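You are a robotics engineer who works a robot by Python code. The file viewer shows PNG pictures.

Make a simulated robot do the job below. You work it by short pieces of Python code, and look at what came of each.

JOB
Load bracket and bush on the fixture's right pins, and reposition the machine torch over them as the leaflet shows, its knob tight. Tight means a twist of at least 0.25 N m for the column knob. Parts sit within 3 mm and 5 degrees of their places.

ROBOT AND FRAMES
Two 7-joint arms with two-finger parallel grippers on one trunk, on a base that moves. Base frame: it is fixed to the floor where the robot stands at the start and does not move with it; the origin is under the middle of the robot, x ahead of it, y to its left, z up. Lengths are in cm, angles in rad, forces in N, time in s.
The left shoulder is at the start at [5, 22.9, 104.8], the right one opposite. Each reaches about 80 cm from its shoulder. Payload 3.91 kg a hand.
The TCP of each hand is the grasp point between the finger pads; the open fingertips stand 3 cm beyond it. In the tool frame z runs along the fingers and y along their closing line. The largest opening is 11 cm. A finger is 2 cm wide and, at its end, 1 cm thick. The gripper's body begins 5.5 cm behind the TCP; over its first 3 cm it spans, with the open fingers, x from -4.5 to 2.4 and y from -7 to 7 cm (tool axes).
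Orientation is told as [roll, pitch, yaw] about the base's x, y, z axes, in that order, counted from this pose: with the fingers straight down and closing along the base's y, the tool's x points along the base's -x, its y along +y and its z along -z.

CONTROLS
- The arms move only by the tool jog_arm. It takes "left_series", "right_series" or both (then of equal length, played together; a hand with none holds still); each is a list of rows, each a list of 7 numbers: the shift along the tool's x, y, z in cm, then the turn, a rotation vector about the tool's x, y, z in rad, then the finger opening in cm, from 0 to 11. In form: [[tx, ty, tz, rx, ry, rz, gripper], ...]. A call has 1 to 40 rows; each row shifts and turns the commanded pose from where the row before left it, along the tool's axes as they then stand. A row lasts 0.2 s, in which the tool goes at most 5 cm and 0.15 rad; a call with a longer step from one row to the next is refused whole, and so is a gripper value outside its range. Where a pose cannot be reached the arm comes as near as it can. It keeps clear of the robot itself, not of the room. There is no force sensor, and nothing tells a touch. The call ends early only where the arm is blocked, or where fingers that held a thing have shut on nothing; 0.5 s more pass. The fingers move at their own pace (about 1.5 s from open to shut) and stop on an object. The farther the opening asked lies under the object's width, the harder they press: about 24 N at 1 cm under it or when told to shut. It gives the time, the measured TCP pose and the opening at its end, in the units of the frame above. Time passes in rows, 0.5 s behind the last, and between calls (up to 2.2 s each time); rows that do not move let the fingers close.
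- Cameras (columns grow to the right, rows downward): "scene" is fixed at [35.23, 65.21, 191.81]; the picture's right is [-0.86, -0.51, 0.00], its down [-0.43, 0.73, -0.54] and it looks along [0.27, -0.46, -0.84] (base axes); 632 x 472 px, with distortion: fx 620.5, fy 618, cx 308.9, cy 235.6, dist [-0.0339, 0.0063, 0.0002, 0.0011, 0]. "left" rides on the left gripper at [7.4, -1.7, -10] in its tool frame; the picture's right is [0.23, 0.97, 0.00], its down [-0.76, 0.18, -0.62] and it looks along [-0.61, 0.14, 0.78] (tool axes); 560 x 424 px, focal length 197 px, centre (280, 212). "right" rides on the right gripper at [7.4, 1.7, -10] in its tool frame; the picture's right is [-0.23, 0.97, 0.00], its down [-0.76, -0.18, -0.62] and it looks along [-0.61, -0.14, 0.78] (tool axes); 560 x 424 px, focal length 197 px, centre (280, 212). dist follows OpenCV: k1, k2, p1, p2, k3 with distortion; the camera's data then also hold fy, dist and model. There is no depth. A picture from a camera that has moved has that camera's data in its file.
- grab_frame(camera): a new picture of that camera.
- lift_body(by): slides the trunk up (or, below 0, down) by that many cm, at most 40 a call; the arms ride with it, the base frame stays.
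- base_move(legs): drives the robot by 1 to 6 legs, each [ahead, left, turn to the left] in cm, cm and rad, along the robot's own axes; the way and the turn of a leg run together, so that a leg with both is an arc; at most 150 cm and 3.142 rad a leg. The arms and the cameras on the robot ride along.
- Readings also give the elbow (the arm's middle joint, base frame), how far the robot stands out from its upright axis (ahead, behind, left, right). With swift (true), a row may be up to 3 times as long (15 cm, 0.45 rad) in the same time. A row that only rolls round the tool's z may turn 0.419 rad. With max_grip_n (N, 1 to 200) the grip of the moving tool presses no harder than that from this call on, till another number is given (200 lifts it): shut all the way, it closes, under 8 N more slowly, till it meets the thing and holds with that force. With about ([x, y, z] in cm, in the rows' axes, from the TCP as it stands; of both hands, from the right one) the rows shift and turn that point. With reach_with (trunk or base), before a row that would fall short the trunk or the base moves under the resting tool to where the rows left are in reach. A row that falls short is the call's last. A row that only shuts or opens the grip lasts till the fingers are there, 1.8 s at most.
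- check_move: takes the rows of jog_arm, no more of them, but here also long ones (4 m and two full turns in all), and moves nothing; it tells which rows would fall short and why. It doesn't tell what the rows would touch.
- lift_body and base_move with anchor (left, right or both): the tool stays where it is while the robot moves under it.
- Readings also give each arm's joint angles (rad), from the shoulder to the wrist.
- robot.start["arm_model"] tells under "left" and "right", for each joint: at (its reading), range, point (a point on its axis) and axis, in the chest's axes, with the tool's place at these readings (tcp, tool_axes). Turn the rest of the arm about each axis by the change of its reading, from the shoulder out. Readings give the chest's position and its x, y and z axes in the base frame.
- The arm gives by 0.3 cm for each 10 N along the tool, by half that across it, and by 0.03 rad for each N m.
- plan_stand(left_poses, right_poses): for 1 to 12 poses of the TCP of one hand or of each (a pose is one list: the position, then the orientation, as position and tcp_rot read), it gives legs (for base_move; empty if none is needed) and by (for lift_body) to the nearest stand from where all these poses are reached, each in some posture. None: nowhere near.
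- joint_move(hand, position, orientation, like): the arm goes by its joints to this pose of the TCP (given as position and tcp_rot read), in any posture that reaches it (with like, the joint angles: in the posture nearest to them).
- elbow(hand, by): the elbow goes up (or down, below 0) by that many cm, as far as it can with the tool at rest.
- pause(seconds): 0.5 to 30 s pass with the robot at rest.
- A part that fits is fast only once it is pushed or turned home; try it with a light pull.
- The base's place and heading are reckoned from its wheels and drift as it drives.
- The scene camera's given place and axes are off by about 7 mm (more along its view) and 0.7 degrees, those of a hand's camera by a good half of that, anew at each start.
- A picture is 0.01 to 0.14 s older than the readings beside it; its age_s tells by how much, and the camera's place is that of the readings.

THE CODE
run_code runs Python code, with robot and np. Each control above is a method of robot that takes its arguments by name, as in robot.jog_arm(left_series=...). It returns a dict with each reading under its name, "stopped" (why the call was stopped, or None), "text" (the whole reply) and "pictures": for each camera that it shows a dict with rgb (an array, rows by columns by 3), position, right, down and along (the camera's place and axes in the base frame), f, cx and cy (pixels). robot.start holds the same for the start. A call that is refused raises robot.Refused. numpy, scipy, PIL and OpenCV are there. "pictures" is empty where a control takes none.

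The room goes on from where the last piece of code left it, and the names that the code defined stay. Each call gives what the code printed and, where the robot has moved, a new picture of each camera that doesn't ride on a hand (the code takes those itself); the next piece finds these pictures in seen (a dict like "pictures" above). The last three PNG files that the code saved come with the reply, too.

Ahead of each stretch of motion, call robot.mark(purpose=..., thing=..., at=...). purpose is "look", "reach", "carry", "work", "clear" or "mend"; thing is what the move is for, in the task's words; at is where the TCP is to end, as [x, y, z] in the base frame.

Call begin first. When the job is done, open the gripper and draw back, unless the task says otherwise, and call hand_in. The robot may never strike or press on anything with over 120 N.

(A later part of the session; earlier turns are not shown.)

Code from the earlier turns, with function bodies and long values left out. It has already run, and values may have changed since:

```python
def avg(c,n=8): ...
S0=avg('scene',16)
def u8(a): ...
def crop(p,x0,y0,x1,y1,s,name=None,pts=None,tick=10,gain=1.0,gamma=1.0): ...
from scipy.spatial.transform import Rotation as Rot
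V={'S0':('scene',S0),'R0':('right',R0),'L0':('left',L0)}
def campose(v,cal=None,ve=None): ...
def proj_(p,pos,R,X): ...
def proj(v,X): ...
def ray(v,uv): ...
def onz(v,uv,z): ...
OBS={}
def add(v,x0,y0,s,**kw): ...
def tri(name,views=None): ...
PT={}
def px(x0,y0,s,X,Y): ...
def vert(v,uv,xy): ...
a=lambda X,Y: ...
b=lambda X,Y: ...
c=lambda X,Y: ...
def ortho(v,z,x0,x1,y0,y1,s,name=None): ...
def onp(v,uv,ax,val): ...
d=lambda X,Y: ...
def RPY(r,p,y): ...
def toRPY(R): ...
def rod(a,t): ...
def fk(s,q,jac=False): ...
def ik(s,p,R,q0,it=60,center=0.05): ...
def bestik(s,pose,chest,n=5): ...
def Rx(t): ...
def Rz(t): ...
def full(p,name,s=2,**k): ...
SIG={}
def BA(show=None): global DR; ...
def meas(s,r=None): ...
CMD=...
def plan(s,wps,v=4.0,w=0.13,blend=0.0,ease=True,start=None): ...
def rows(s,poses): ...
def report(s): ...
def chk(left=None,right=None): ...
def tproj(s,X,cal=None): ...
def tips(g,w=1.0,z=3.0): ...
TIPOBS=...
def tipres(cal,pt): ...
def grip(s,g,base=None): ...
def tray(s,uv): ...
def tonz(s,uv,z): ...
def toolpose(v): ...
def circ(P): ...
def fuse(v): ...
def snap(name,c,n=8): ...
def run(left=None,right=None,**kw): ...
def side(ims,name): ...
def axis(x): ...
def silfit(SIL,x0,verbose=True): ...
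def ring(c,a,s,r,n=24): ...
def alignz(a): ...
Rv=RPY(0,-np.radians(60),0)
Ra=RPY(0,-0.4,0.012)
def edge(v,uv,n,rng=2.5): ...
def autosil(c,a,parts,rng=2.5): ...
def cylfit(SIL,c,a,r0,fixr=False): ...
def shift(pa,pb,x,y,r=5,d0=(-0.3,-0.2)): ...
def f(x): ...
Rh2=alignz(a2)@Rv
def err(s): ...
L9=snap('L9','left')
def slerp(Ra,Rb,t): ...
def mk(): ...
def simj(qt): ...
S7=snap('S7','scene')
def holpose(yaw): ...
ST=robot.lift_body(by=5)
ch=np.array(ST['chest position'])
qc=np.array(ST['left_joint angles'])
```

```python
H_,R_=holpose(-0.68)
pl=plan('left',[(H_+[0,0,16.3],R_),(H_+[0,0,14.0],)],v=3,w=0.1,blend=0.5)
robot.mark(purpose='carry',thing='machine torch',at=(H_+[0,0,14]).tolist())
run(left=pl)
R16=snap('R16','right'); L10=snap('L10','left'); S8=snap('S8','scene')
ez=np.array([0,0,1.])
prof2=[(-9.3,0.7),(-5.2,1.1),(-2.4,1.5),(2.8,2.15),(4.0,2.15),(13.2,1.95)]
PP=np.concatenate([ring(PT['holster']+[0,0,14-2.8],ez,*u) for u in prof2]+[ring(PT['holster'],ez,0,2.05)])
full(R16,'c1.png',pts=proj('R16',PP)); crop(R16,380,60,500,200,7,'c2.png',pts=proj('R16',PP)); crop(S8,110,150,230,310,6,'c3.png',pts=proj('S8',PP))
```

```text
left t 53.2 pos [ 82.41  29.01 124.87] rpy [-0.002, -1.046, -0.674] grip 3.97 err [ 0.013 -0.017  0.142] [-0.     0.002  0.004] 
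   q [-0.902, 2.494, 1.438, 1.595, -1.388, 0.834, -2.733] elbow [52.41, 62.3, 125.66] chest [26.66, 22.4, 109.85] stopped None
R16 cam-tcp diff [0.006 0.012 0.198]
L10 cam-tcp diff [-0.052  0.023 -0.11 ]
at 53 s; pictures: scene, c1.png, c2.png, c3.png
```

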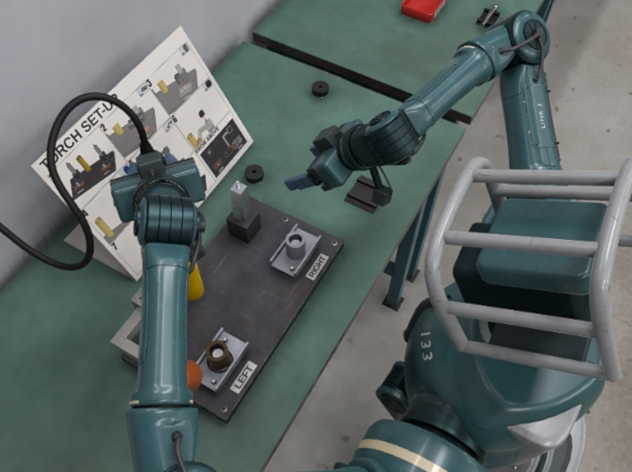

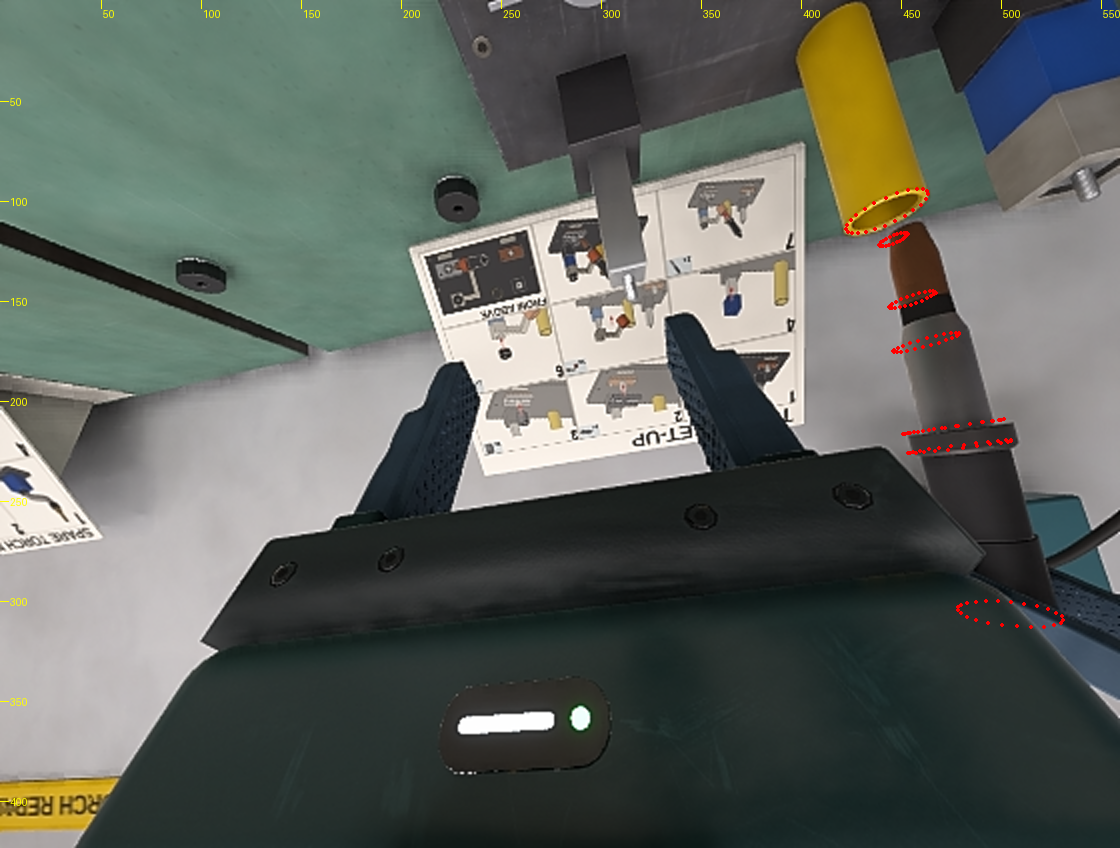

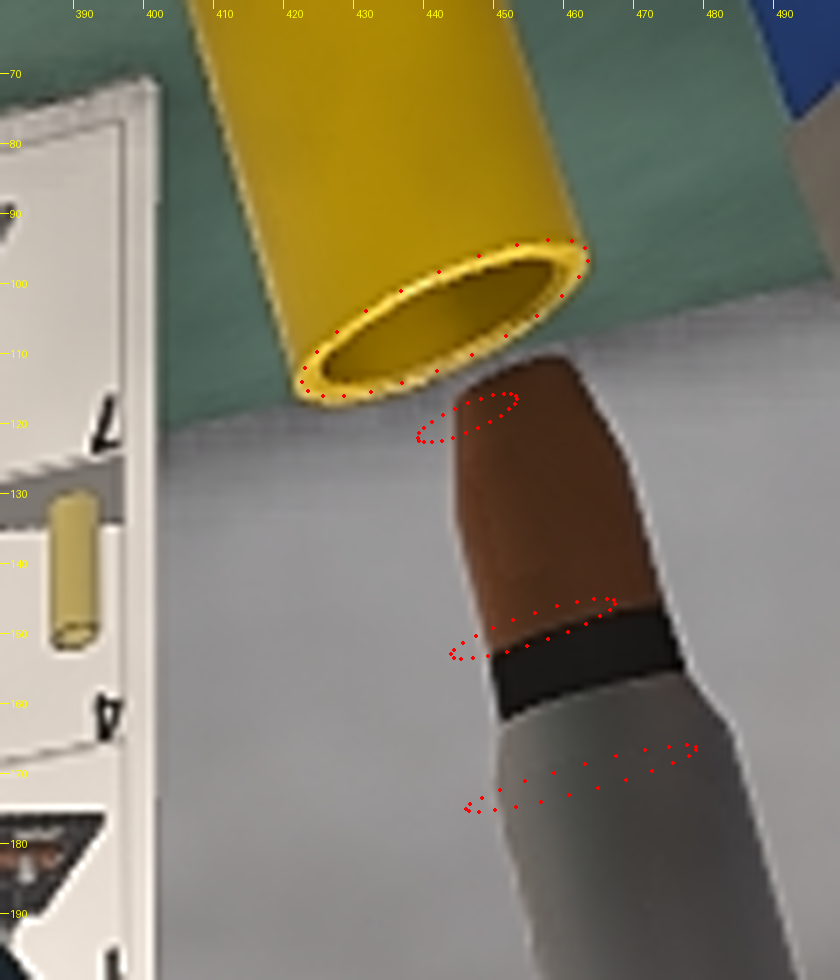

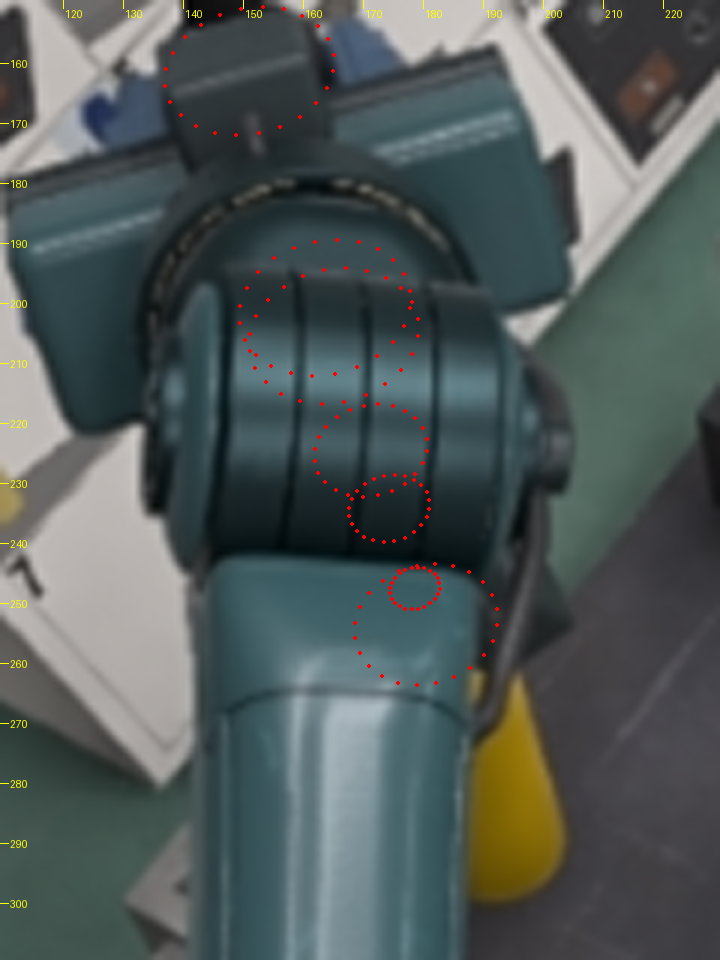

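```python
cg=PT['holster']+[-0.35,0.28,14-2.8]; ag=np.array([0.02,-0.016,1]); ag/=np.linalg.norm(ag)
S_=autosil(cg,ag,{'h1':(5.2,7.9,1.786,['L10','R16']),'h2':(9.0,10.3,1.95,['L10']),'bar':(-2.6,2.0,1.5,['R16']),'noz':(-7.8,-5.3,1.12,['R16'])},rng=3.5)
S_['h1']=[(v,u) for v,u in S_['h1'] if not(v=='R16' and u[0]<490)]
c3,a3=cylfit(S_,cg,ag,[1.786,1.95,1.5,1.12])
tp,tR=toolpose('L10'); print(tR.T@(c3-tp),tR.T@a3)
S2_=autosil(PT['holster'],ez,{'hol':(-11,-1,2.05,['R16','R13','S0','R1'])}); ch_,ah_=cylfit(S2_,PT['holster'],ez,[2.05])
S2_=autosil(PT['holster'],ez,{'hol':(-11,-1,2.05,['R16'])}); cylfit(S2_,PT['holster'],ez,[2.07],True)
print(np.linalg.norm(onz('R16',px(380,60,7,320,375),101.29)-onz('R16',px(380,60,7,557,265),101.29)))
side([crop(L9,200,0,400,270,3),crop(L10,200,0,400,270,3,pts=[u for k in S_ for v,u in S_[k] if v=='L10'])],'c1.png')
crop(R16,410,90,540,290,5,'c2.png',pts=[u for k in S_ for v,u in S_[k] if v=='R16'])
```

```text
axis [ 82.623  28.717 112.497] [ 0.033 -0.018  0.999] tilt -1.0145754022173494 r [1.801 1.944 1.463 1.115] medres 0.00717856588129373 61
[10.469 -0.059  6.496] [-0.883  0.005 -0.469]
axis [ 83.023  28.459 101.298] [ 0.002 -0.001  1.   ] tilt -0.08435544521146186 r [2.088] medres 0.0214640394625234 55
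axis [ 82.524  28.115 101.298] [-0.004 -0.006  1.   ] tilt -0.36163754459591213 r [2.07] medres 0.003759963963060109 15
3.4220248675254594
at 53 s; pictures: c1.png, c2.png
```

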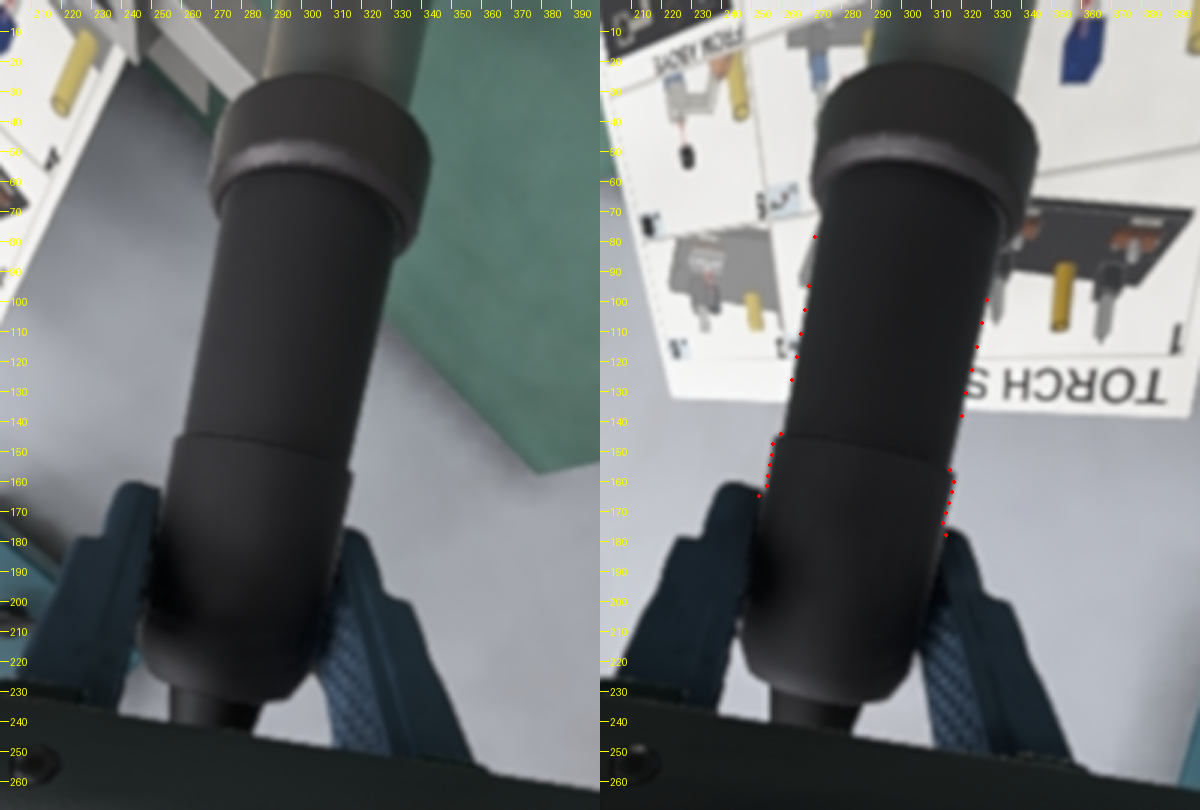

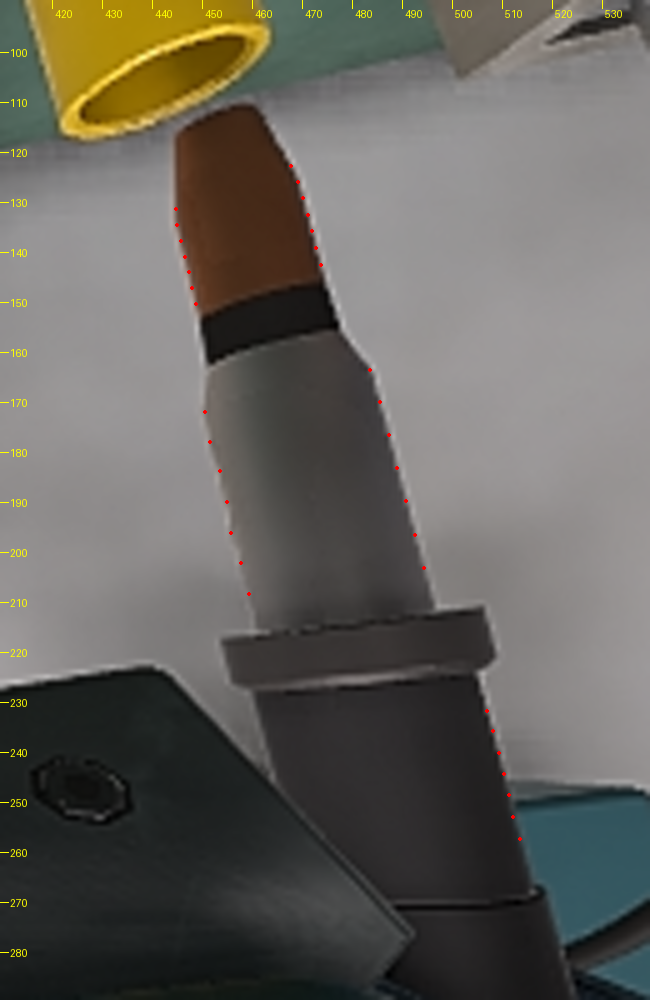

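```python
def correct(s,c,a,c_to,a_to):
    # rigid motion taking point c / direction a to c_to / a_to, applied to the commanded pose
    ax=np.cross(a,a_to); Q=Rot.from_rotvec(ax/ (np.linalg.norm(ax)+1e-12)*np.arcsin(np.linalg.norm(ax))).as_matrix()
    p,R,g=CMD[s]; return np.array(c_to)+Q@(p-c),Q@R
p4,R4_=correct('left',c3,a3,[83.0,28.5,c3[2]],ez); print(p4,CMD['left'][0])
robot.mark(purpose='carry',thing='machine torch',at=(p4-14*ez).tolist())
run(left=plan('left',[(p4-0.7*ez,R4_),(p4-5.5*ez,)],v=1.5,w=0.03,blend=0.3))
R17=snap('R17','right'); L11=snap('L11','left')
cg=np.array([83.0,28.5,c3[2]-5.5])
S_=autosil(cg,ez,{'h1':(5.2,7.9,1.8,['L11','R17']),'h2':(9.0,10.3,1.95,['L11']),'bar':(-2.6,2.0,1.465,['R17'])},rng=3)
c4,a4=cylfit(S_,cg,ez,[1.8,1.945,1.465],True)
crop(R17,400,70,530,270,5,'c2.png',pts=[u for k in S_ for v,u in S_[k] if v=='R17'])
```

```text
[ 82.372  29.026 124.707] [ 82.397  29.027 124.728]
left t 54.9 pos [ 82.36  29.14 119.3 ] rpy [0.01, -1.087, -0.686] grip 3.97 err [-0.012  0.114  0.093] [-0.004 -0.001  0.003] 
   q [-0.902, 2.44, 1.292, 1.752, -1.543, 0.644, -2.587] elbow [51.68, 63.82, 124.8] chest [26.66, 22.4, 109.81] stopped None
R17 cam-tcp diff [-0.004  0.012  0.198]
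L11 cam-tcp diff [ 0.011 -0.138  0.046]
axis [ 83.039  28.473 106.997] [-0.005  0.008  1.   ] tilt 0.47299227120261905 r [1.8   1.945 1.465] medres 0.013023737066965024 58
at 55 s; pictures: scene, c2.png
```

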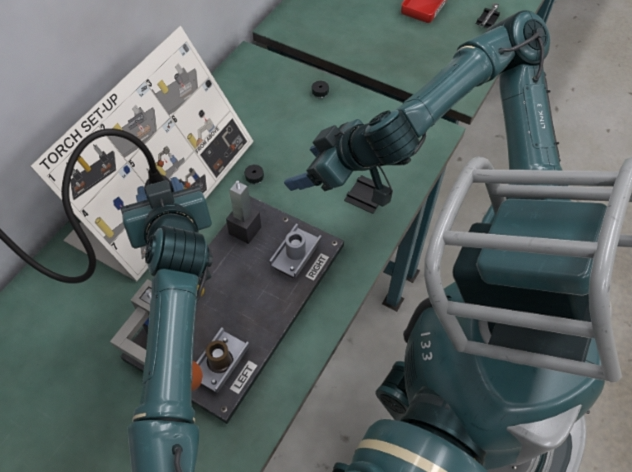

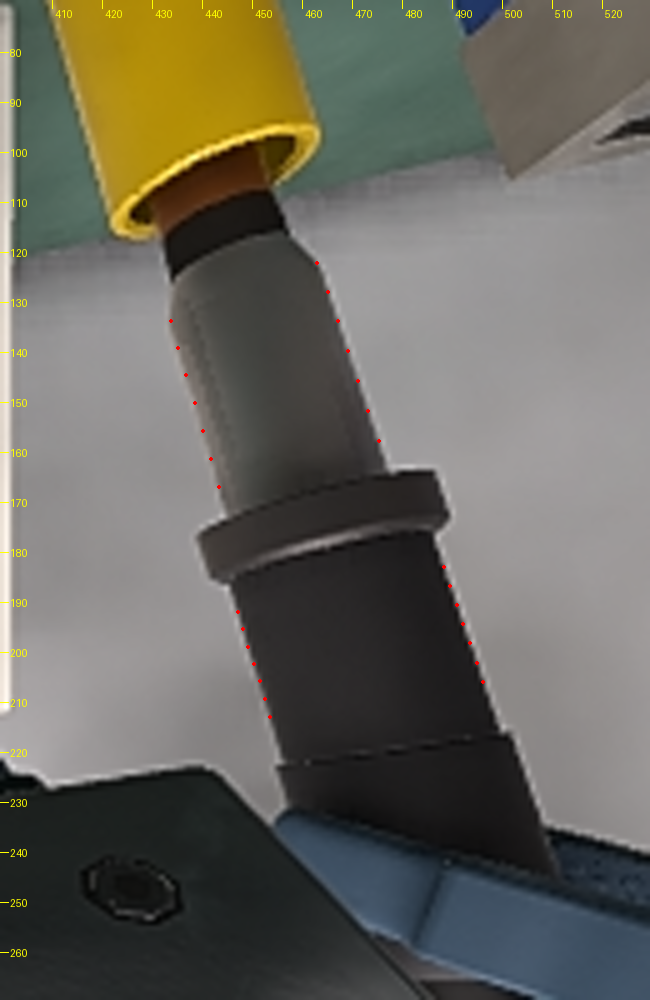

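```python
def along(v,uv,c,a):
    o,d=ray(v,uv); t=np.linalg.lstsq(np.c_[a,-d],o-c,rcond=None)[0]; return t[0]
sc=np.mean([along('R17',px(400,70,5,*u),c4,a4) for u in [(197,541),(436,475)]]); zc=c4[2]+sc
zh=c4[2]+np.mean([along('R17',px(400,70,5,*u),c4,ez) for u in [(111,224),(319,132)]]); print(zc,zh)
p5=CMD['left'][0]-ez*(zc-zh)
run(left=plan('left',[(p5,)],v=1.5))
R18=snap('R18','right'); L12=snap('L12','left')
side([crop(R18,400,50,530,220,5),crop(L12,200,0,400,270,3)],'c2.png')
```

```text
110.16161566408874 101.28739292667908
left t 57.0 pos [ 82.32  28.97 110.85] rpy [0.014, -1.092, -0.691] grip 3.96 err [-0.052 -0.056  0.517] [-0.005 -0.006  0.001] 
   q [-0.965, 2.421, 1.129, 1.885, -1.895, 0.476, -2.292] elbow [52.21, 64.36, 123.02] chest [26.61, 22.37, 109.8] stopped None
R18 cam-tcp diff [0.01  0.012 0.213]
L12 cam-tcp diff [-0.048  0.29   0.001]
at 57 s; pictures: scene, c2.png
```

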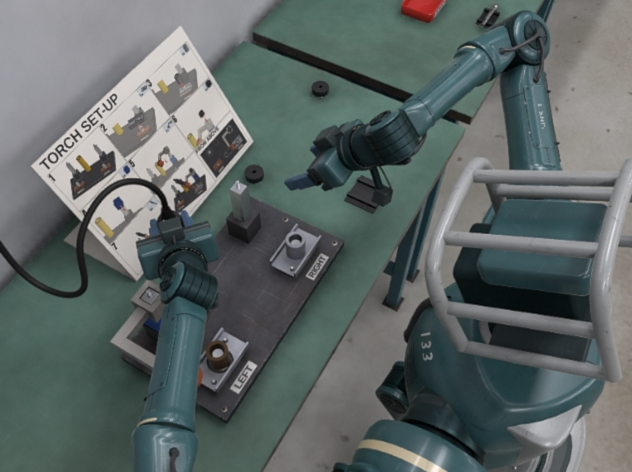

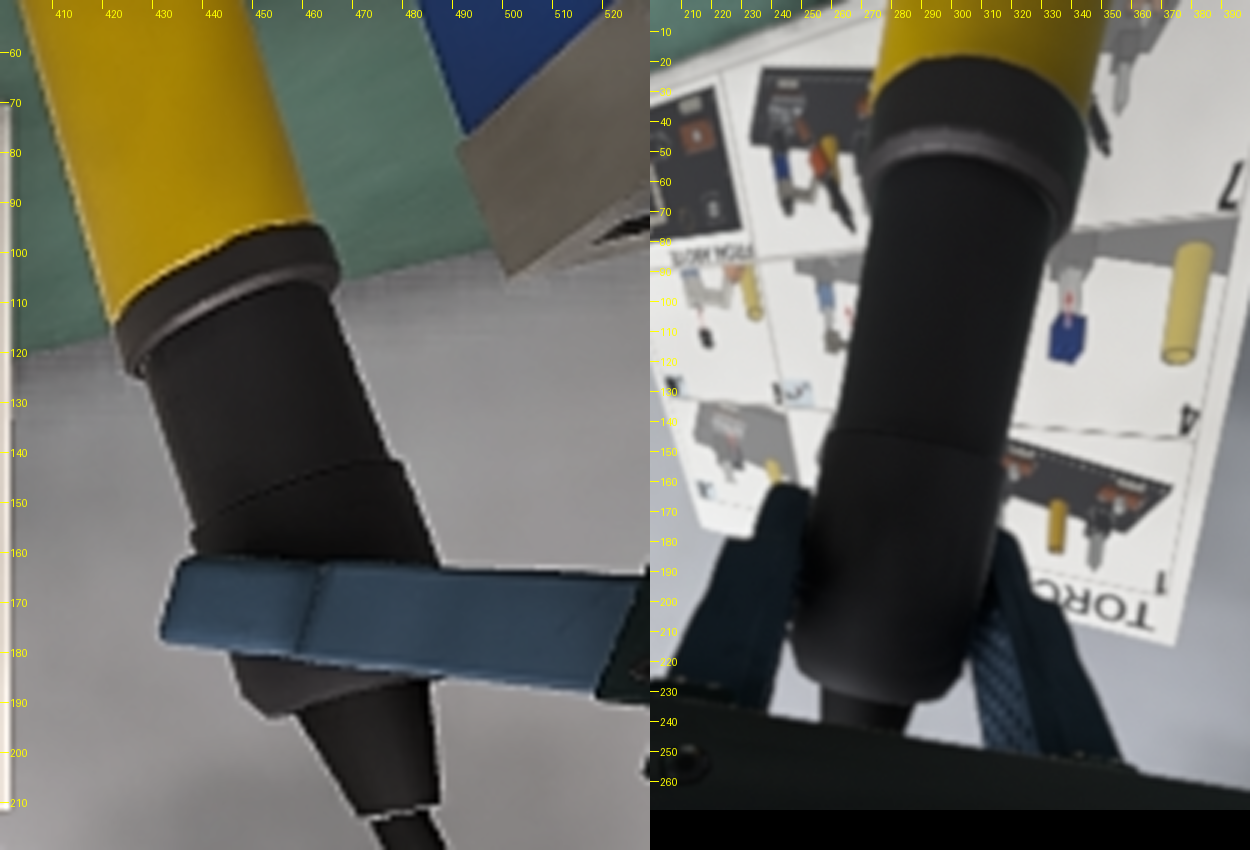

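```python
p,R,g=CMD['left']; p=p+[0,0,0.4]
robot.mark(purpose='clear',thing='machine torch',at=[68,50,119])
run(left=[(p,R,0),(p,R,7)])
Rm=RPY(0,-0.85,-0.2)
pl=plan('left',[(p-8*R[:,2],),([68,50,119],Rm,5)],v=3,w=0.12,blend=0.6)
r=chk(left=pl)
if 'every row' in r['text']: run(left=pl)
ch=np.array(ST['chest position']); qc=np.array(ST['left_joint angles'])
tipT=np.array([0,0,3.])
for pj,Rj in [(np.array([72,46.5,114.]),Ra),(np.array([69,48,116.]),RPY(0,-0.6,0))]:
  for j1 in (1.8,2.4):
    q,e,mg,el=ik('left',pj-ch,Rj,[j1,0.9,0.6-j1,1.9,-1.4,1.5,-2.2],center=0); print(q,e,mg); print(np.round(simj(q),1))
R19=snap('R19','right'); L13=snap('L13','left'); S9=snap('S9','scene'); full(R19,'c1.png'); full(L13,'c2.png')
```

```text
left t 57.9 pos [ 82.3   29.05 110.85] rpy [0.02, -1.085, -0.698] grip 6.96 err [-0.072  0.024  0.117] [ 0.001 -0.002 -0.   ] 
   q [-0.958, 2.428, 1.126, 1.878, -1.878, 0.48, -2.304] elbow [52.38, 64.02, 123.22] chest [26.63, 22.36, 109.78] stopped None
12 rows: every row is in reach
left t 60.8 pos [ 68.08  50.11 119.12] rpy [0.002, -0.849, -0.202] grip 5.0 err [0.08 0.11 0.12] [ 0.001  0.001 -0.   ] 
   q [-0.391, 1.874, 1.117, 2.166, -1.461, 1.297, -2.421] elbow [36.81, 74.61, 119.82] chest [26.62, 22.36, 109.83] stopped None
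[ 1.938  0.926 -1.299  1.869 -1.52   1.815 -2.185] 1.9908478304691378e-14 0.19235146364227917
[[ 67.9  50.1 119.1  70.1  49.6 117.2  36.6  74.3 119.6]
 [ 67.4  55.3 118.6  69.6  55.  116.6  34.1  75.3 117.4]
 [ 66.9  59.  117.2  69.   58.7 115.1  32.9  75.9 114.6]
 [ 66.8  61.  115.3  68.9  60.6 113.1  33.   76.2 111.7]
 [ 67.4  61.1 113.3  69.3  60.6 111.1  34.4  76.2 109.1]
 [ 68.4  59.7 111.7  70.2  58.9 109.4  36.8  75.8 107.3]
 [ 69.7  57.  110.9  71.3  56.2 108.5  40.   75.  106.7]
 [ 70.8  53.8 110.8  72.2  52.9 108.3  43.5  73.9 107.5]
 [ 71.5  50.6 111.3  72.8  49.8 108.7  46.6  72.5 109.7]
 [ 71.9  48.  112.4  73.1  47.5 109.7  49.   70.8 113.2]
 [ 72.   46.5 114.   73.2  46.5 111.2  50.3  68.9 117.6]]
[ 2.362  0.926 -1.837  1.869 -1.337  1.556 -2.222] 7.099340735720741e-14 0.45125230134572525
[[ 67.9  50.1 119.1  70.1  49.6 117.2  36.6  74.3 119.6]
 [ 67.4  55.1 118.4  69.6  54.7 116.4  33.9  75.3 117.5]
 [ 67.1  58.3 116.8  69.3  57.9 114.7  32.6  75.9 114.6]
 [ 67.4  59.5 114.8  69.4  58.9 112.7  32.9  76.2 111.6]
 [ 68.3  58.6 112.9  70.2  57.7 110.8  34.7  76.2 109.2]
 [ 69.5  56.  111.7  71.2  54.9 109.5  37.6  75.7 108.1]
 [ 70.6  52.5 111.2  72.1  51.3 108.9  41.   74.9 108.5]
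 [ 71.4  49.  111.2  72.7  47.7 108.8  44.1  73.7 110.6]
 [ 71.7  46.3 111.6  72.9  45.3 109.1  46.3  72.3 114.1]
 [ 71.9  45.3 112.4  73.1  44.8 109.7  47.2  70.7 118.7]
 [ 72.   46.5 114.   73.2  46.5 111.2  46.2  68.9 123.8]]
[ 1.978  1.068 -1.24   2.071 -1.575  1.757 -2.154] 1.9110071644314252e-14 0.250508928377591
[[ 67.9  50.1 119.1  70.1  49.6 117.2  36.6  74.3 119.6]
 [ 67.2  54.5 118.8  69.4  54.3 116.8  34.2  75.2 117.9]
 [ 66.4  57.8 117.9  68.6  57.6 115.8  32.7  75.8 115.5]
 [ 66.1  59.6 116.5  68.2  59.3 114.4  32.5  76.2 113. ]
 [ 66.2  59.9 115.1  68.3  59.5 113.   33.4  76.3 110.7]
 [ 66.8  58.9 114.   68.8  58.4 111.8  35.3  76.1 109. ]
 [ 67.6  56.9 113.4  69.5  56.3 111.1  37.9  75.6 108.3]
 [ 68.3  54.4 113.4  70.1  53.7 111.   40.7  74.9 108.8]
 [ 68.9  51.7 113.9  70.6  51.1 111.5  43.4  74.  110.5]
 [ 69.1  49.4 114.7  70.7  49.1 112.3  45.5  72.8 113.3]
 [ 69.   48.  116.   70.7  48.  113.5  46.6  71.5 117. ]]
[ 2.457  1.079 -1.806  2.071 -1.445  1.523 -2.169] 2.7790191757298512e-14 0.4426689606841765
[[ 67.9  50.1 119.1  70.1  49.6 117.2  36.6  74.3 119.6]
 [ 67.2  54.4 118.7  69.4  54.1 116.8  33.8  75.2 117.9]
 [ 66.6  57.4 117.7  68.8  57.1 115.7  32.3  75.8 115.5]
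 [ 66.5  58.6 116.2  68.6  58.2 114.2  32.2  76.2 112.9]
 [ 66.9  58.1 114.9  69.   57.5 112.8  33.5  76.3 110.8]
 [ 67.7  56.2 114.   69.7  55.4 111.9  35.7  76.1 109.6]
 [ 68.5  53.4 113.6  70.3  52.5 111.5  38.3  75.6 109.7]
 [ 69.   50.5 113.8  70.8  49.6 111.5  40.9  74.9 111.3]
 [ 69.2  48.3 114.2  70.9  47.5 111.8  42.7  73.9 114.2]
 [ 69.2  47.3 114.9  70.9  46.8 112.4  43.3  72.9 118. ]
 [ 69.   48.  116.   70.7  48.  113.5  42.3  71.7 122.2]]
R19 cam-tcp diff [0.008 0.032 0.196]
L13 cam-tcp diff [-0.103  0.047  0.005]
at 61 s; pictures: scene, c1.png, c2.png
```

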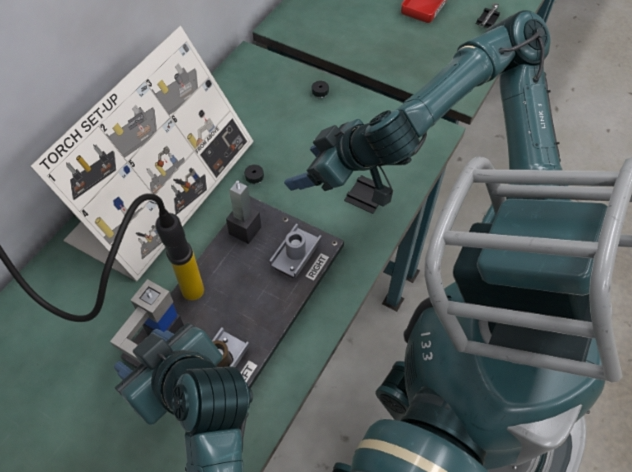

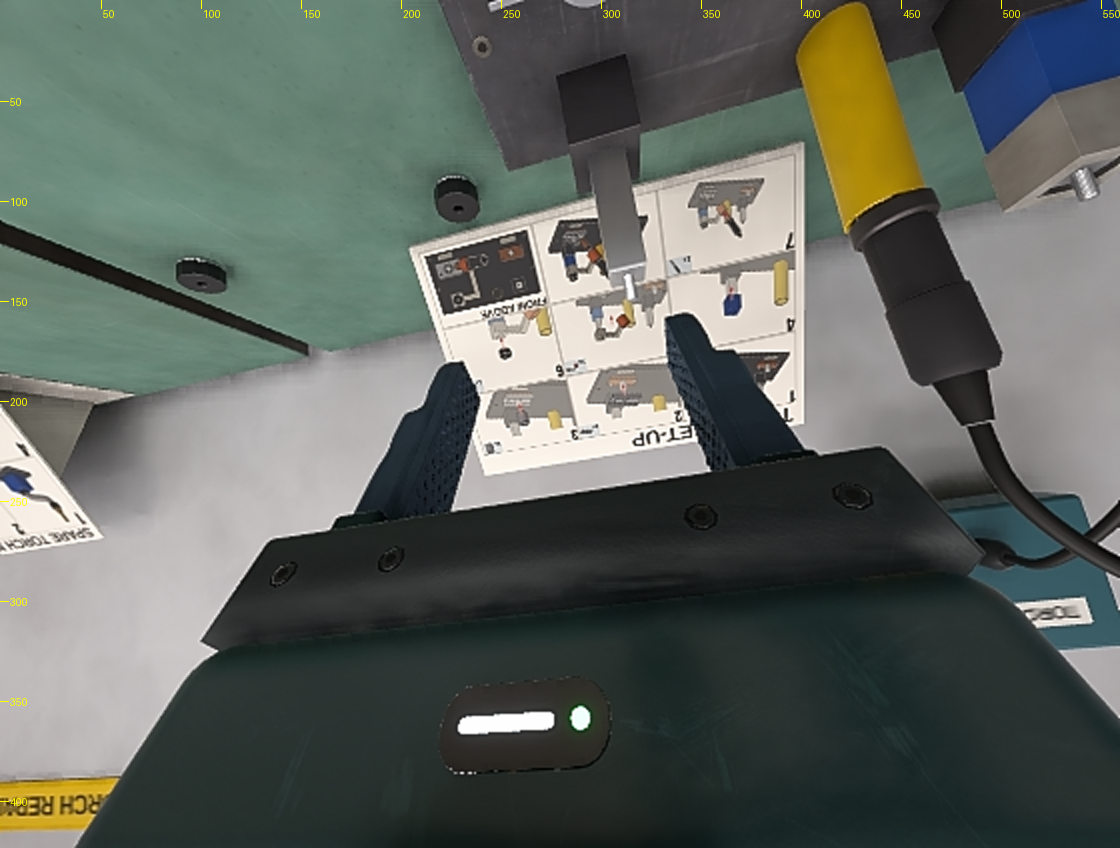

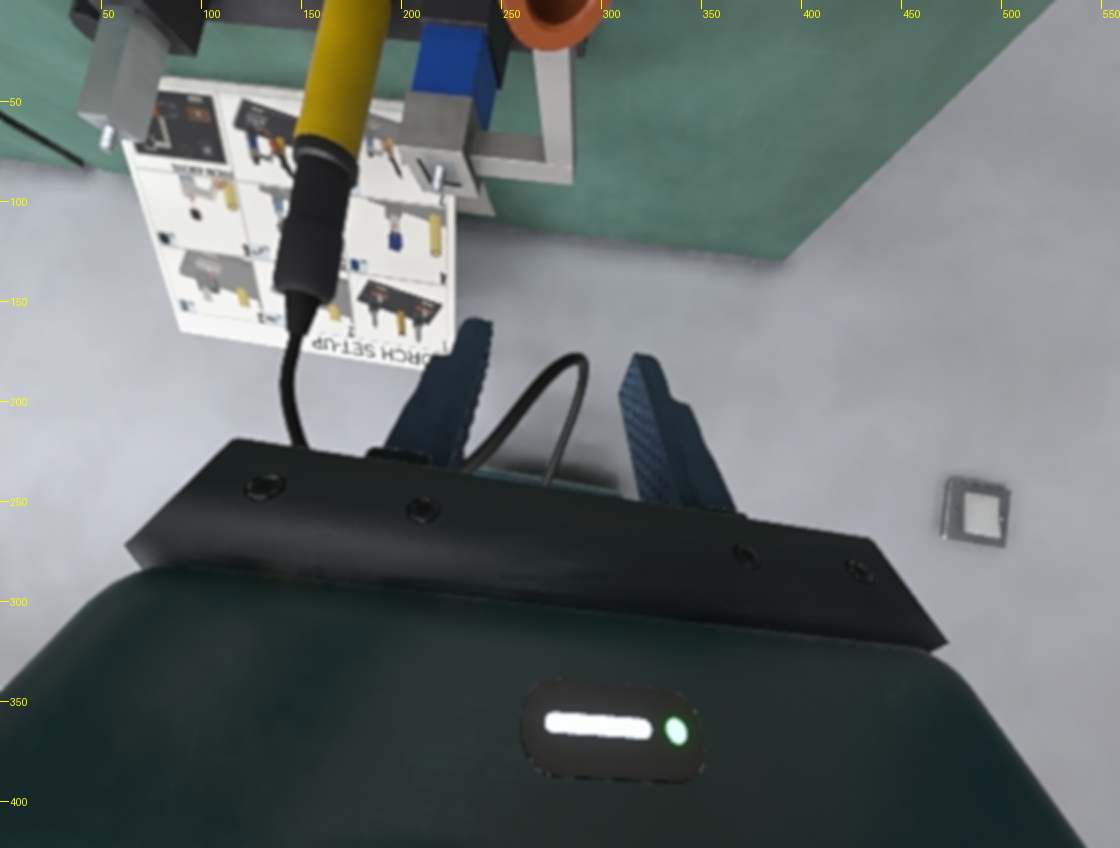

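```python
def densify(P,n=30):
    P=np.array(P,float); return np.concatenate([np.linspace(P[i],P[i+1],n,endpoint=False) for i in range(len(P)-1)])
cs=densify([(163,210),(158,199),(147,196),(133,207),(120,232),(109,262),(103,292),(97,311),(85,318),(65,315),(42,301),(20,277),(0,250)])
def tri2(v1,u1,v2,u2):
    o,d=ray(v1,u1);o2,d2=ray(v2,u2); t=np.linalg.lstsq(np.c_[d,-d2],o2-o,rcond=None)[0]; A=o+t[0]*d;B=o2+t[1]*d2; return (A+B)/2,np.linalg.norm(A-B)
for u in [(150,222),(233,234),(260,203),(280,181),(292,187),(274,238)]:
    res=[tri2('L13',u,'S9',w) for w in cs]; dd=np.array([r[1] for r in res])
    print(u,[(np.round(res[i][0],1).tolist(),round(dd[i],2)) for i in range(1,len(dd)-1) if dd[i]<dd[i-1] and dd[i]<dd[i+1] and dd[i]<1.0])
pj=np.array([72,46.5,114.]); Rj=Ra
q,e,mg,el=ik('left',pj-ch,Rj,[2.3,0.9,-1.7,1.9,-1.4,1.5,-2.2],center=0)
robot.mark(purpose='reach',thing='torch arm',at=pj.tolist())
try:
    ST=robot.joint_move(hand='left',position=pj.tolist(),orientation=toRPY(Rj).tolist(),like=q.tolist())
    CMD['left']=[pj,Rj,5]; report('left')
    L14=snap('L14','left'); full(L14,'c1.png',pts=proj('L14',[PT[k] for k in PT if k[:2] not in('br','fl')]))
    crop(L14,170,40,370,220,6,'c2.png')
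except robot.Refused as ex: print(ex)
```

```text
(150, 222) [([81.4, 32.6, 123.0], np.float64(0.0))]
(233, 234) [([78.1, 44.9, 122.4], np.float64(0.0))]
(260, 203) [([78.6, 47.2, 118.3], np.float64(0.03))]
(280, 181) [([80.6, 48.9, 114.9], np.float64(0.0)), ([99.4, 47.4, 110.7], np.float64(0.01))]
(292, 187) [([83.4, 50.4, 114.9], np.float64(0.18))]
(274, 238) [([76.2, 49.7, 121.9], np.float64(0.02))]
left t 66.4 pos [ 72.13  46.39 114.09] rpy [0.004, -0.401, 0.007] grip 5.0 err [ 0.13 -0.11  0.09] [ 0.004 -0.001 -0.003] 
   q [2.238, 0.941, -1.679, 1.873, -1.393, 1.632, -2.206] elbow [47.59, 69.29, 121.74] chest [26.54, 22.39, 109.91] stopped None
L14 cam-tcp diff [-0.056  0.155 -0.197]
at 66 s; pictures: scene, c1.png, c2.png
```

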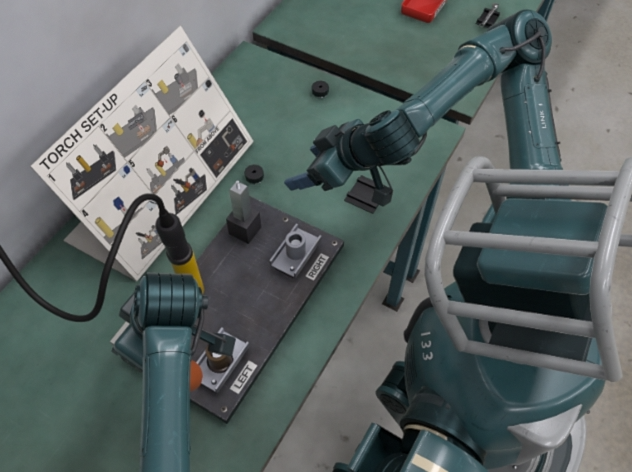

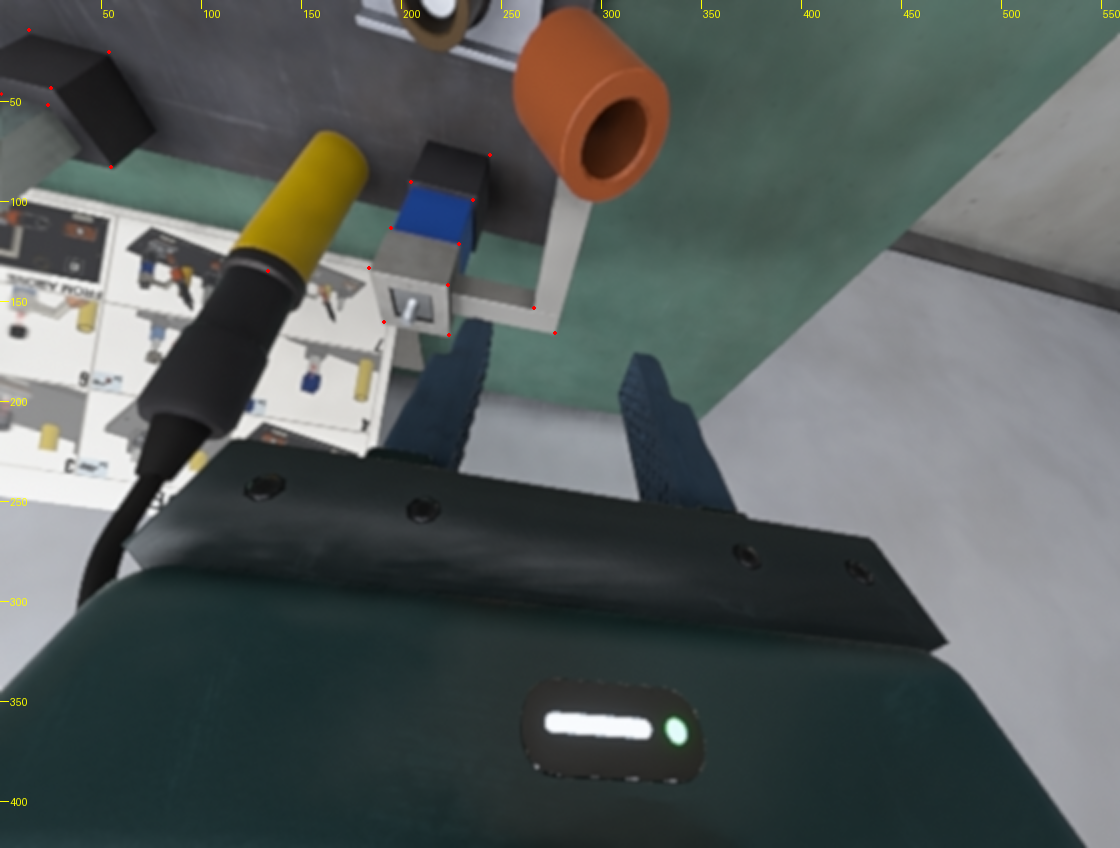

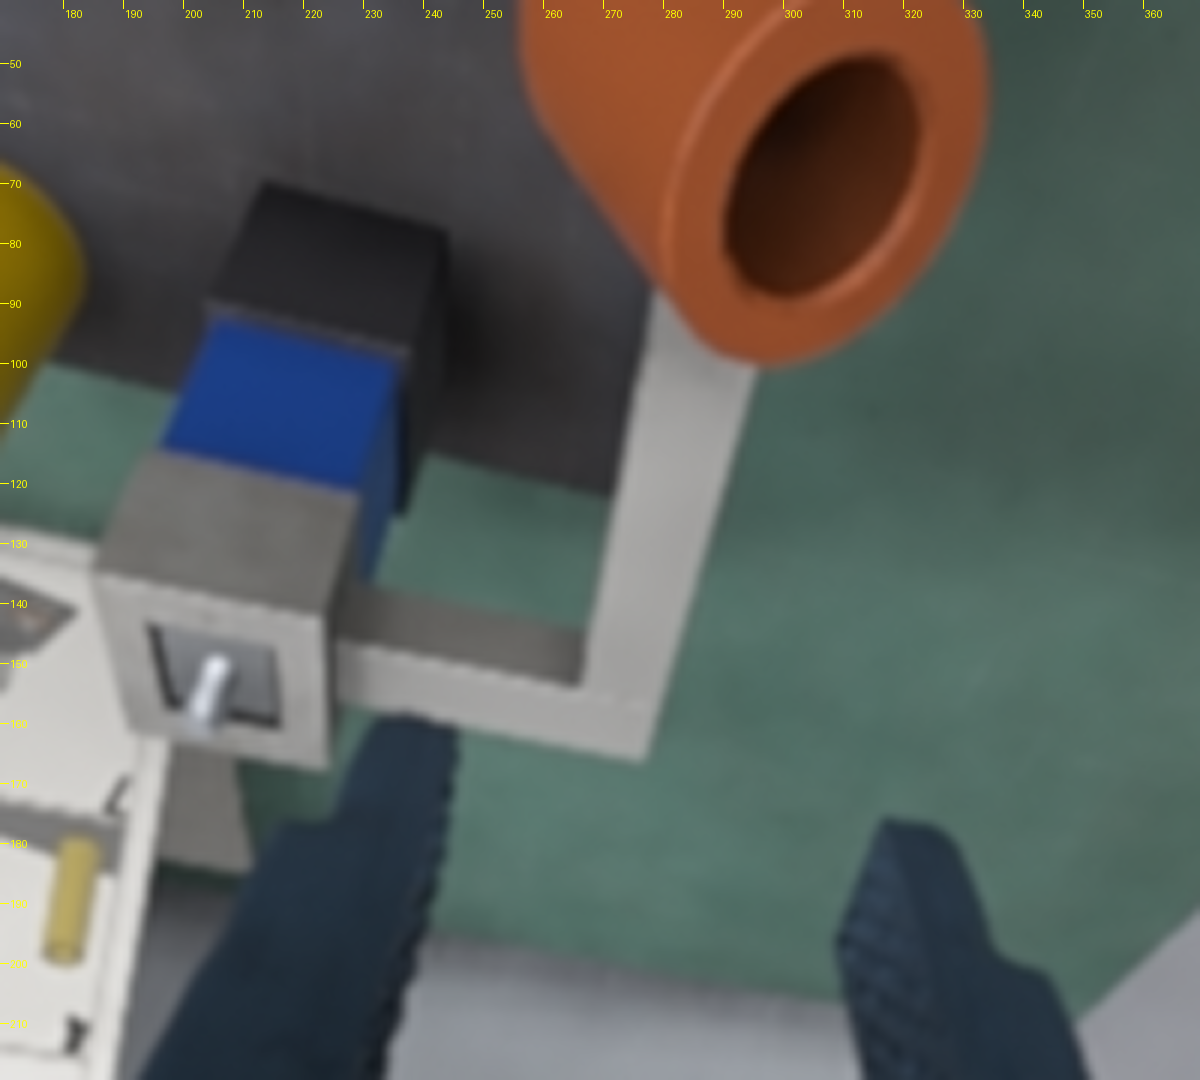

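```python
add('L14',170,40,6,hubFL=(322,613),hubFR=(94,570),hubBL=(329,770),hubBR=(131,733),elbow=(646,761),elbowIn=(581,687),spFRt=(158,448),spFLt=(357,492),spFRb=(214,318),spFLb=(397,363),pedL_FLb=(445,230),pedL_FRb=(264,181),pedL_FLt=(410,350),pedL_FRt=(208,299),studL=(201,718))
add('L14',0,0,2,pedR_FLb=(109,54),pedR_BLt=(112,168),pedR_FRb=(30,31))
add('S0',100,235,6,studL=(291,341),pedL_FRb=(510,558),pedL_FLt=(381,603)); add('R16',0,0,2,studL=(1090,195),studR=(630,299),holster=(887,211),pedR_FLb=(626,55),pedR_FRb=(557,78),scrMR=(482,46),knobA=(458,208),hubFR=(1096,150),hubBR=(1004,211))
add('L5',100,0,4,studL=(514,179)); add('L1',175,135,6,studL=(197,492))
for k in list(OBS):
    if k[0]=='R16': SIG[k]=0.7
TIPOBS.append(('left',5.0,[px(170,40,6,*u) for u in [(457,724),(448,838),(882,818),(835,940)]]))
BA(show=['studL','studR','hubFR','hubFL','hubBR','hubBL','spFRt','spFRb','spFLt','spFLb','elbow','elbowIn','pedL_FLb','pedR_FLb','pedL_FRb','pedR_FRb','pedL_FLt','pedR_FLt','colR_FL','colR_FR','colR_FLb','colR_FRb'])
S10=snap('S10','scene'); R20=snap('R20','right')
side([crop(p,0,180,220,340,3) for p in (S9,S10)],'c1.png')
side([crop(L13,120,140,320,260,4),crop(R20,460,190,560,320,5)],'c2.png')
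for w in [(147,196),(133,207),(120,232),(109,262),(103,292),(97,311),(85,318),(65,315)]:
    print(w,[(z,np.round(onz('S9',w,z)[:2]).tolist(),np.round(proj('L13',onz('S9',w,z))[0]).tolist()) for z in (124,120,116,112)])
```

```text
{'scene': array([-0.426,  0.192, -0.088,  0.017, -0.002, -0.008]), 'left': array([-0.007,  0.246,  0.192,  0.004,  0.001, -0.   ]), 'right': array([-0.121,  0.034, -0.058, -0.007, -0.005, -0.001])} [ 0.141 -0.158  0.005] 
 sd [0.026 0.042 0.055 0.002 0.001 0.001 0.021 0.039 0.045 0.002 0.001 0.001]
elbow [ 82.556  47.388 101.539] sd [0.076 0.046 0.078] {}
colR_FL [ 81.222  13.081 101.937] sd [0.061 0.044 0.066] {}
colR_FR [ 81.284  10.693 101.938] sd [0.07  0.048 0.068] {}
pedR_FLb [79.878 14.312 88.059] sd [0.052 0.042 0.074] {}
pedR_FLt [79.817 14.348 93.535] sd [0.056 0.042 0.07 ] {'R13': [0.9, 1.1]}
elbowIn [ 80.688  45.553 101.544] sd [0.075 0.044 0.08 ] {}
hubFL [ 79.551  40.233 102.389] sd [0.064 0.039 0.065] {}
pedL_FLb [79.565 40.214 88.066] sd [0.092 0.077 0.078] {}
spFLb [79.757 40.041 93.64 ] sd [0.15  0.072 0.245] {'L1': [-0.4, 1.2]}
spFLt [79.744 40.088 98.431] sd [0.114 0.061 0.126] {}
hubFR [ 79.662  35.753 102.406] sd [0.053 0.039 0.059] {'R16': [-6.6, 2.1]}
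hubBL [ 84.096  40.248 102.437] sd [0.079 0.044 0.065] {}
hubBR [ 84.154  35.864 102.486] sd [0.063 0.044 0.064] {}
pedR_FRb [79.928  9.603 88.047] sd [0.057 0.054 0.08 ] {'R16': [0.1, -1.0]}
colR_FLb [81.027 13.22  93.545] sd [0.053 0.038 0.066] {}
colR_FRb [81.053 10.711 93.55 ] sd [0.054 0.044 0.066] {'R13': [-0.1, -1.2]}
spFRt [79.852 35.856 98.396] sd [0.072 0.059 0.094] {}
spFRb [79.833 35.755 93.485] sd [0.075 0.061 0.104] {'L1': [1.1, 0.2]}
studR [ 82.331  11.908 103.788] sd [0.082 0.055 0.082] {'L1': [1.1, -0.3], 'R16': [0.9, 0.3]}
pedL_FRb [79.311 35.735 88.672] sd [0.671 0.374 1.303] {}
pedL_FLt [79.629 40.187 93.289] sd [0.409 0.162 0.688] {}
studL [ 81.885  37.956 103.679] sd [0.068 0.041 0.071] {}
R20 cam-tcp diff [0.006 0.012 0.208]
(147, 196) [(124, [81.0, 33.0], [146.0, 229.0]), (120, [83.0, 31.0], [153.0, 200.0]), (116, [86.0, 29.0], [158.0, 176.0]), (112, [89.0, 27.0], [162.0, 156.0])]
(133, 207) [(124, [81.0, 35.0], [166.0, 233.0]), (120, [84.0, 33.0], [172.0, 203.0]), (116, [87.0, 32.0], [176.0, 179.0]), (112, [89.0, 30.0], [180.0, 159.0])]
(120, 232) [(124, [80.0, 39.0], [192.0, 239.0]), (120, [83.0, 38.0], [196.0, 207.0]), (116, [85.0, 36.0], [199.0, 182.0]), (112, [88.0, 35.0], [202.0, 161.0])]
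(109, 262) [(124, [78.0, 44.0], [220.0, 246.0]), (120, [81.0, 42.0], [223.0, 211.0]), (116, [83.0, 41.0], [225.0, 184.0]), (112, [86.0, 40.0], [227.0, 161.0])]
(103, 292) [(124, [76.0, 47.0], [247.0, 255.0]), (120, [78.0, 46.0], [249.0, 216.0]), (116, [81.0, 45.0], [250.0, 185.0]), (112, [83.0, 44.0], [251.0, 160.0])]
(97, 311) [(124, [75.0, 50.0], [269.0, 261.0]), (120, [77.0, 49.0], [269.0, 219.0]), (116, [79.0, 48.0], [269.0, 186.0]), (112, [82.0, 47.0], [269.0, 160.0])]
(85, 318) [(124, [75.0, 51.0], [285.0, 262.0]), (120, [78.0, 50.0], [284.0, 221.0]), (116, [80.0, 49.0], [283.0, 189.0]), (112, [82.0, 49.0], [282.0, 163.0])]
(65, 315) [(124, [78.0, 52.0], [294.0, 260.0]), (120, [80.0, 51.0], [292.0, 223.0]), (116, [83.0, 51.0], [291.0, 194.0]), (112, [85.0, 50.0], [290.0, 170.0])]
at 66 s; pictures: c1.png, c2.png
```

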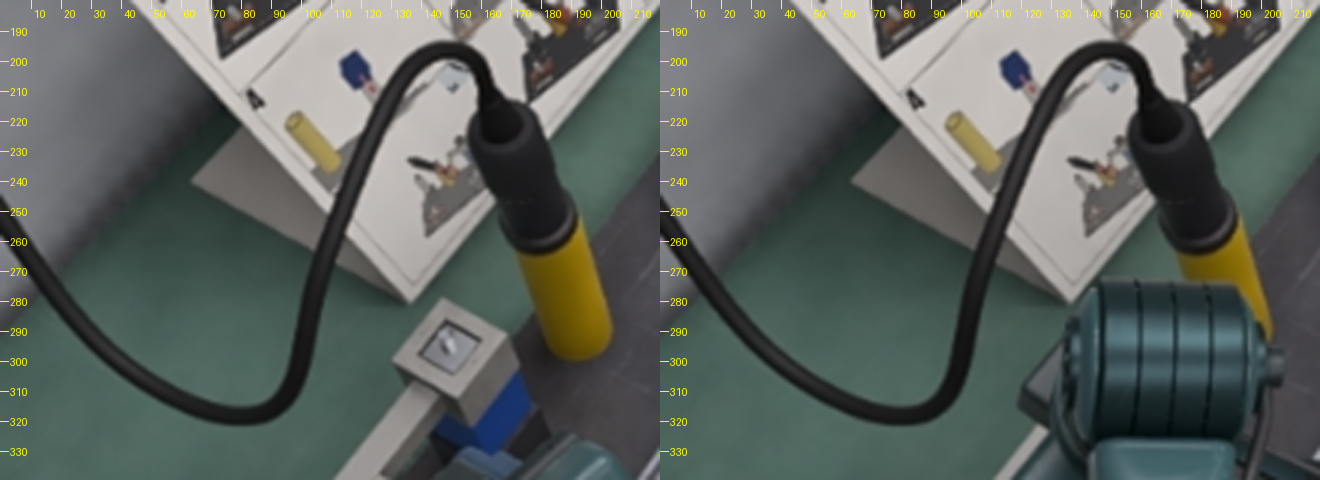

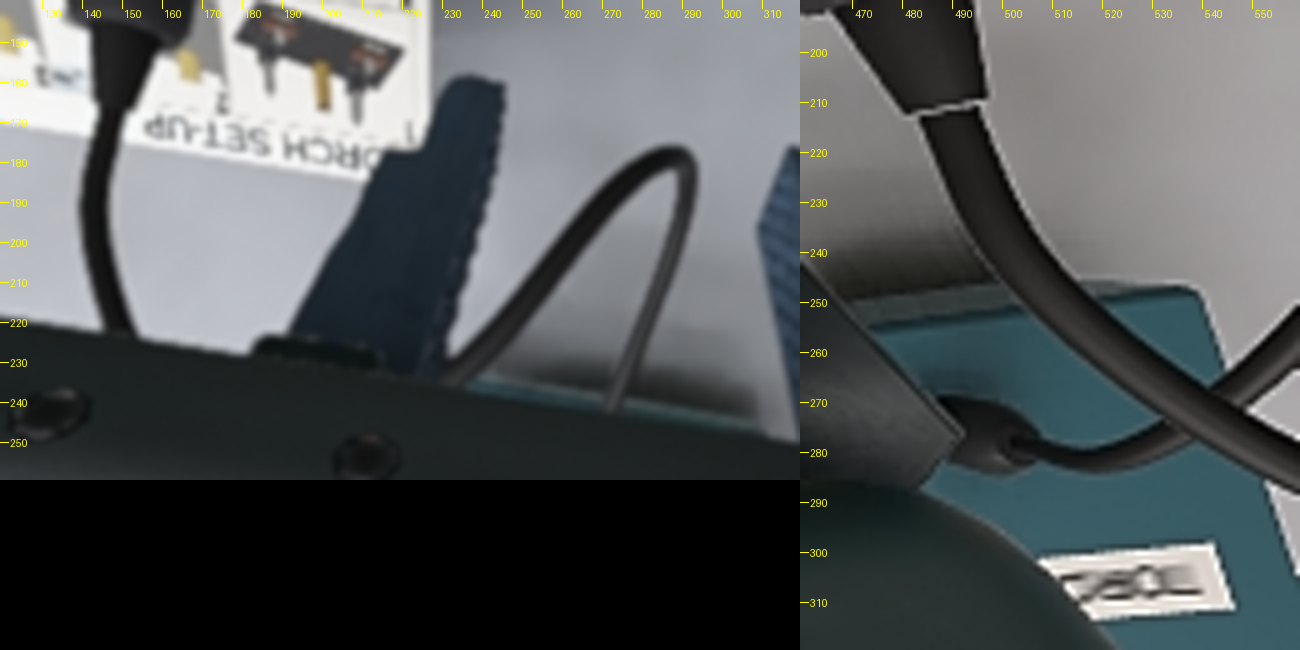

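```python
del OBS[('R16','hubFR')]
def box(x0,x1,y0,y1,z0,z1,n=7):
    C=np.array([[x,y,z] for x in(x0,x1) for y in(y0,y1) for z in(z0,z1)],float)
    return np.concatenate([np.linspace(C[i],C[j],n) for i in range(8) for j in range(i) if (C[i]!=C[j]).sum()==1])
HB=np.r_[box(-7.2,-4.5,-1.6,1.6,-11.5,-7),box(-4.5,2.4,-5.5,5.5,-8.5,-5.5),[[7.4,-1.7,-10]]]
def hand(v,s,B):
    tp,tR=meas(s,V[v][1].get('st',robot.start)); return proj(v,tp+B@tR.T)
crop(S7,20,350,210,472,7,'c1.png',pts=hand('S7','left',HB),gamma=0.7)
side([crop(S0,460,230,550,380,6,pts=hand('S0','left',HB),gamma=0.7),crop(S10,275,105,405,215,7,pts=hand('S10','right',HB*[1,-1,1]),gamma=0.7)],'c2.png')
```

```text
at 66 s; pictures: c1.png, c2.png
```

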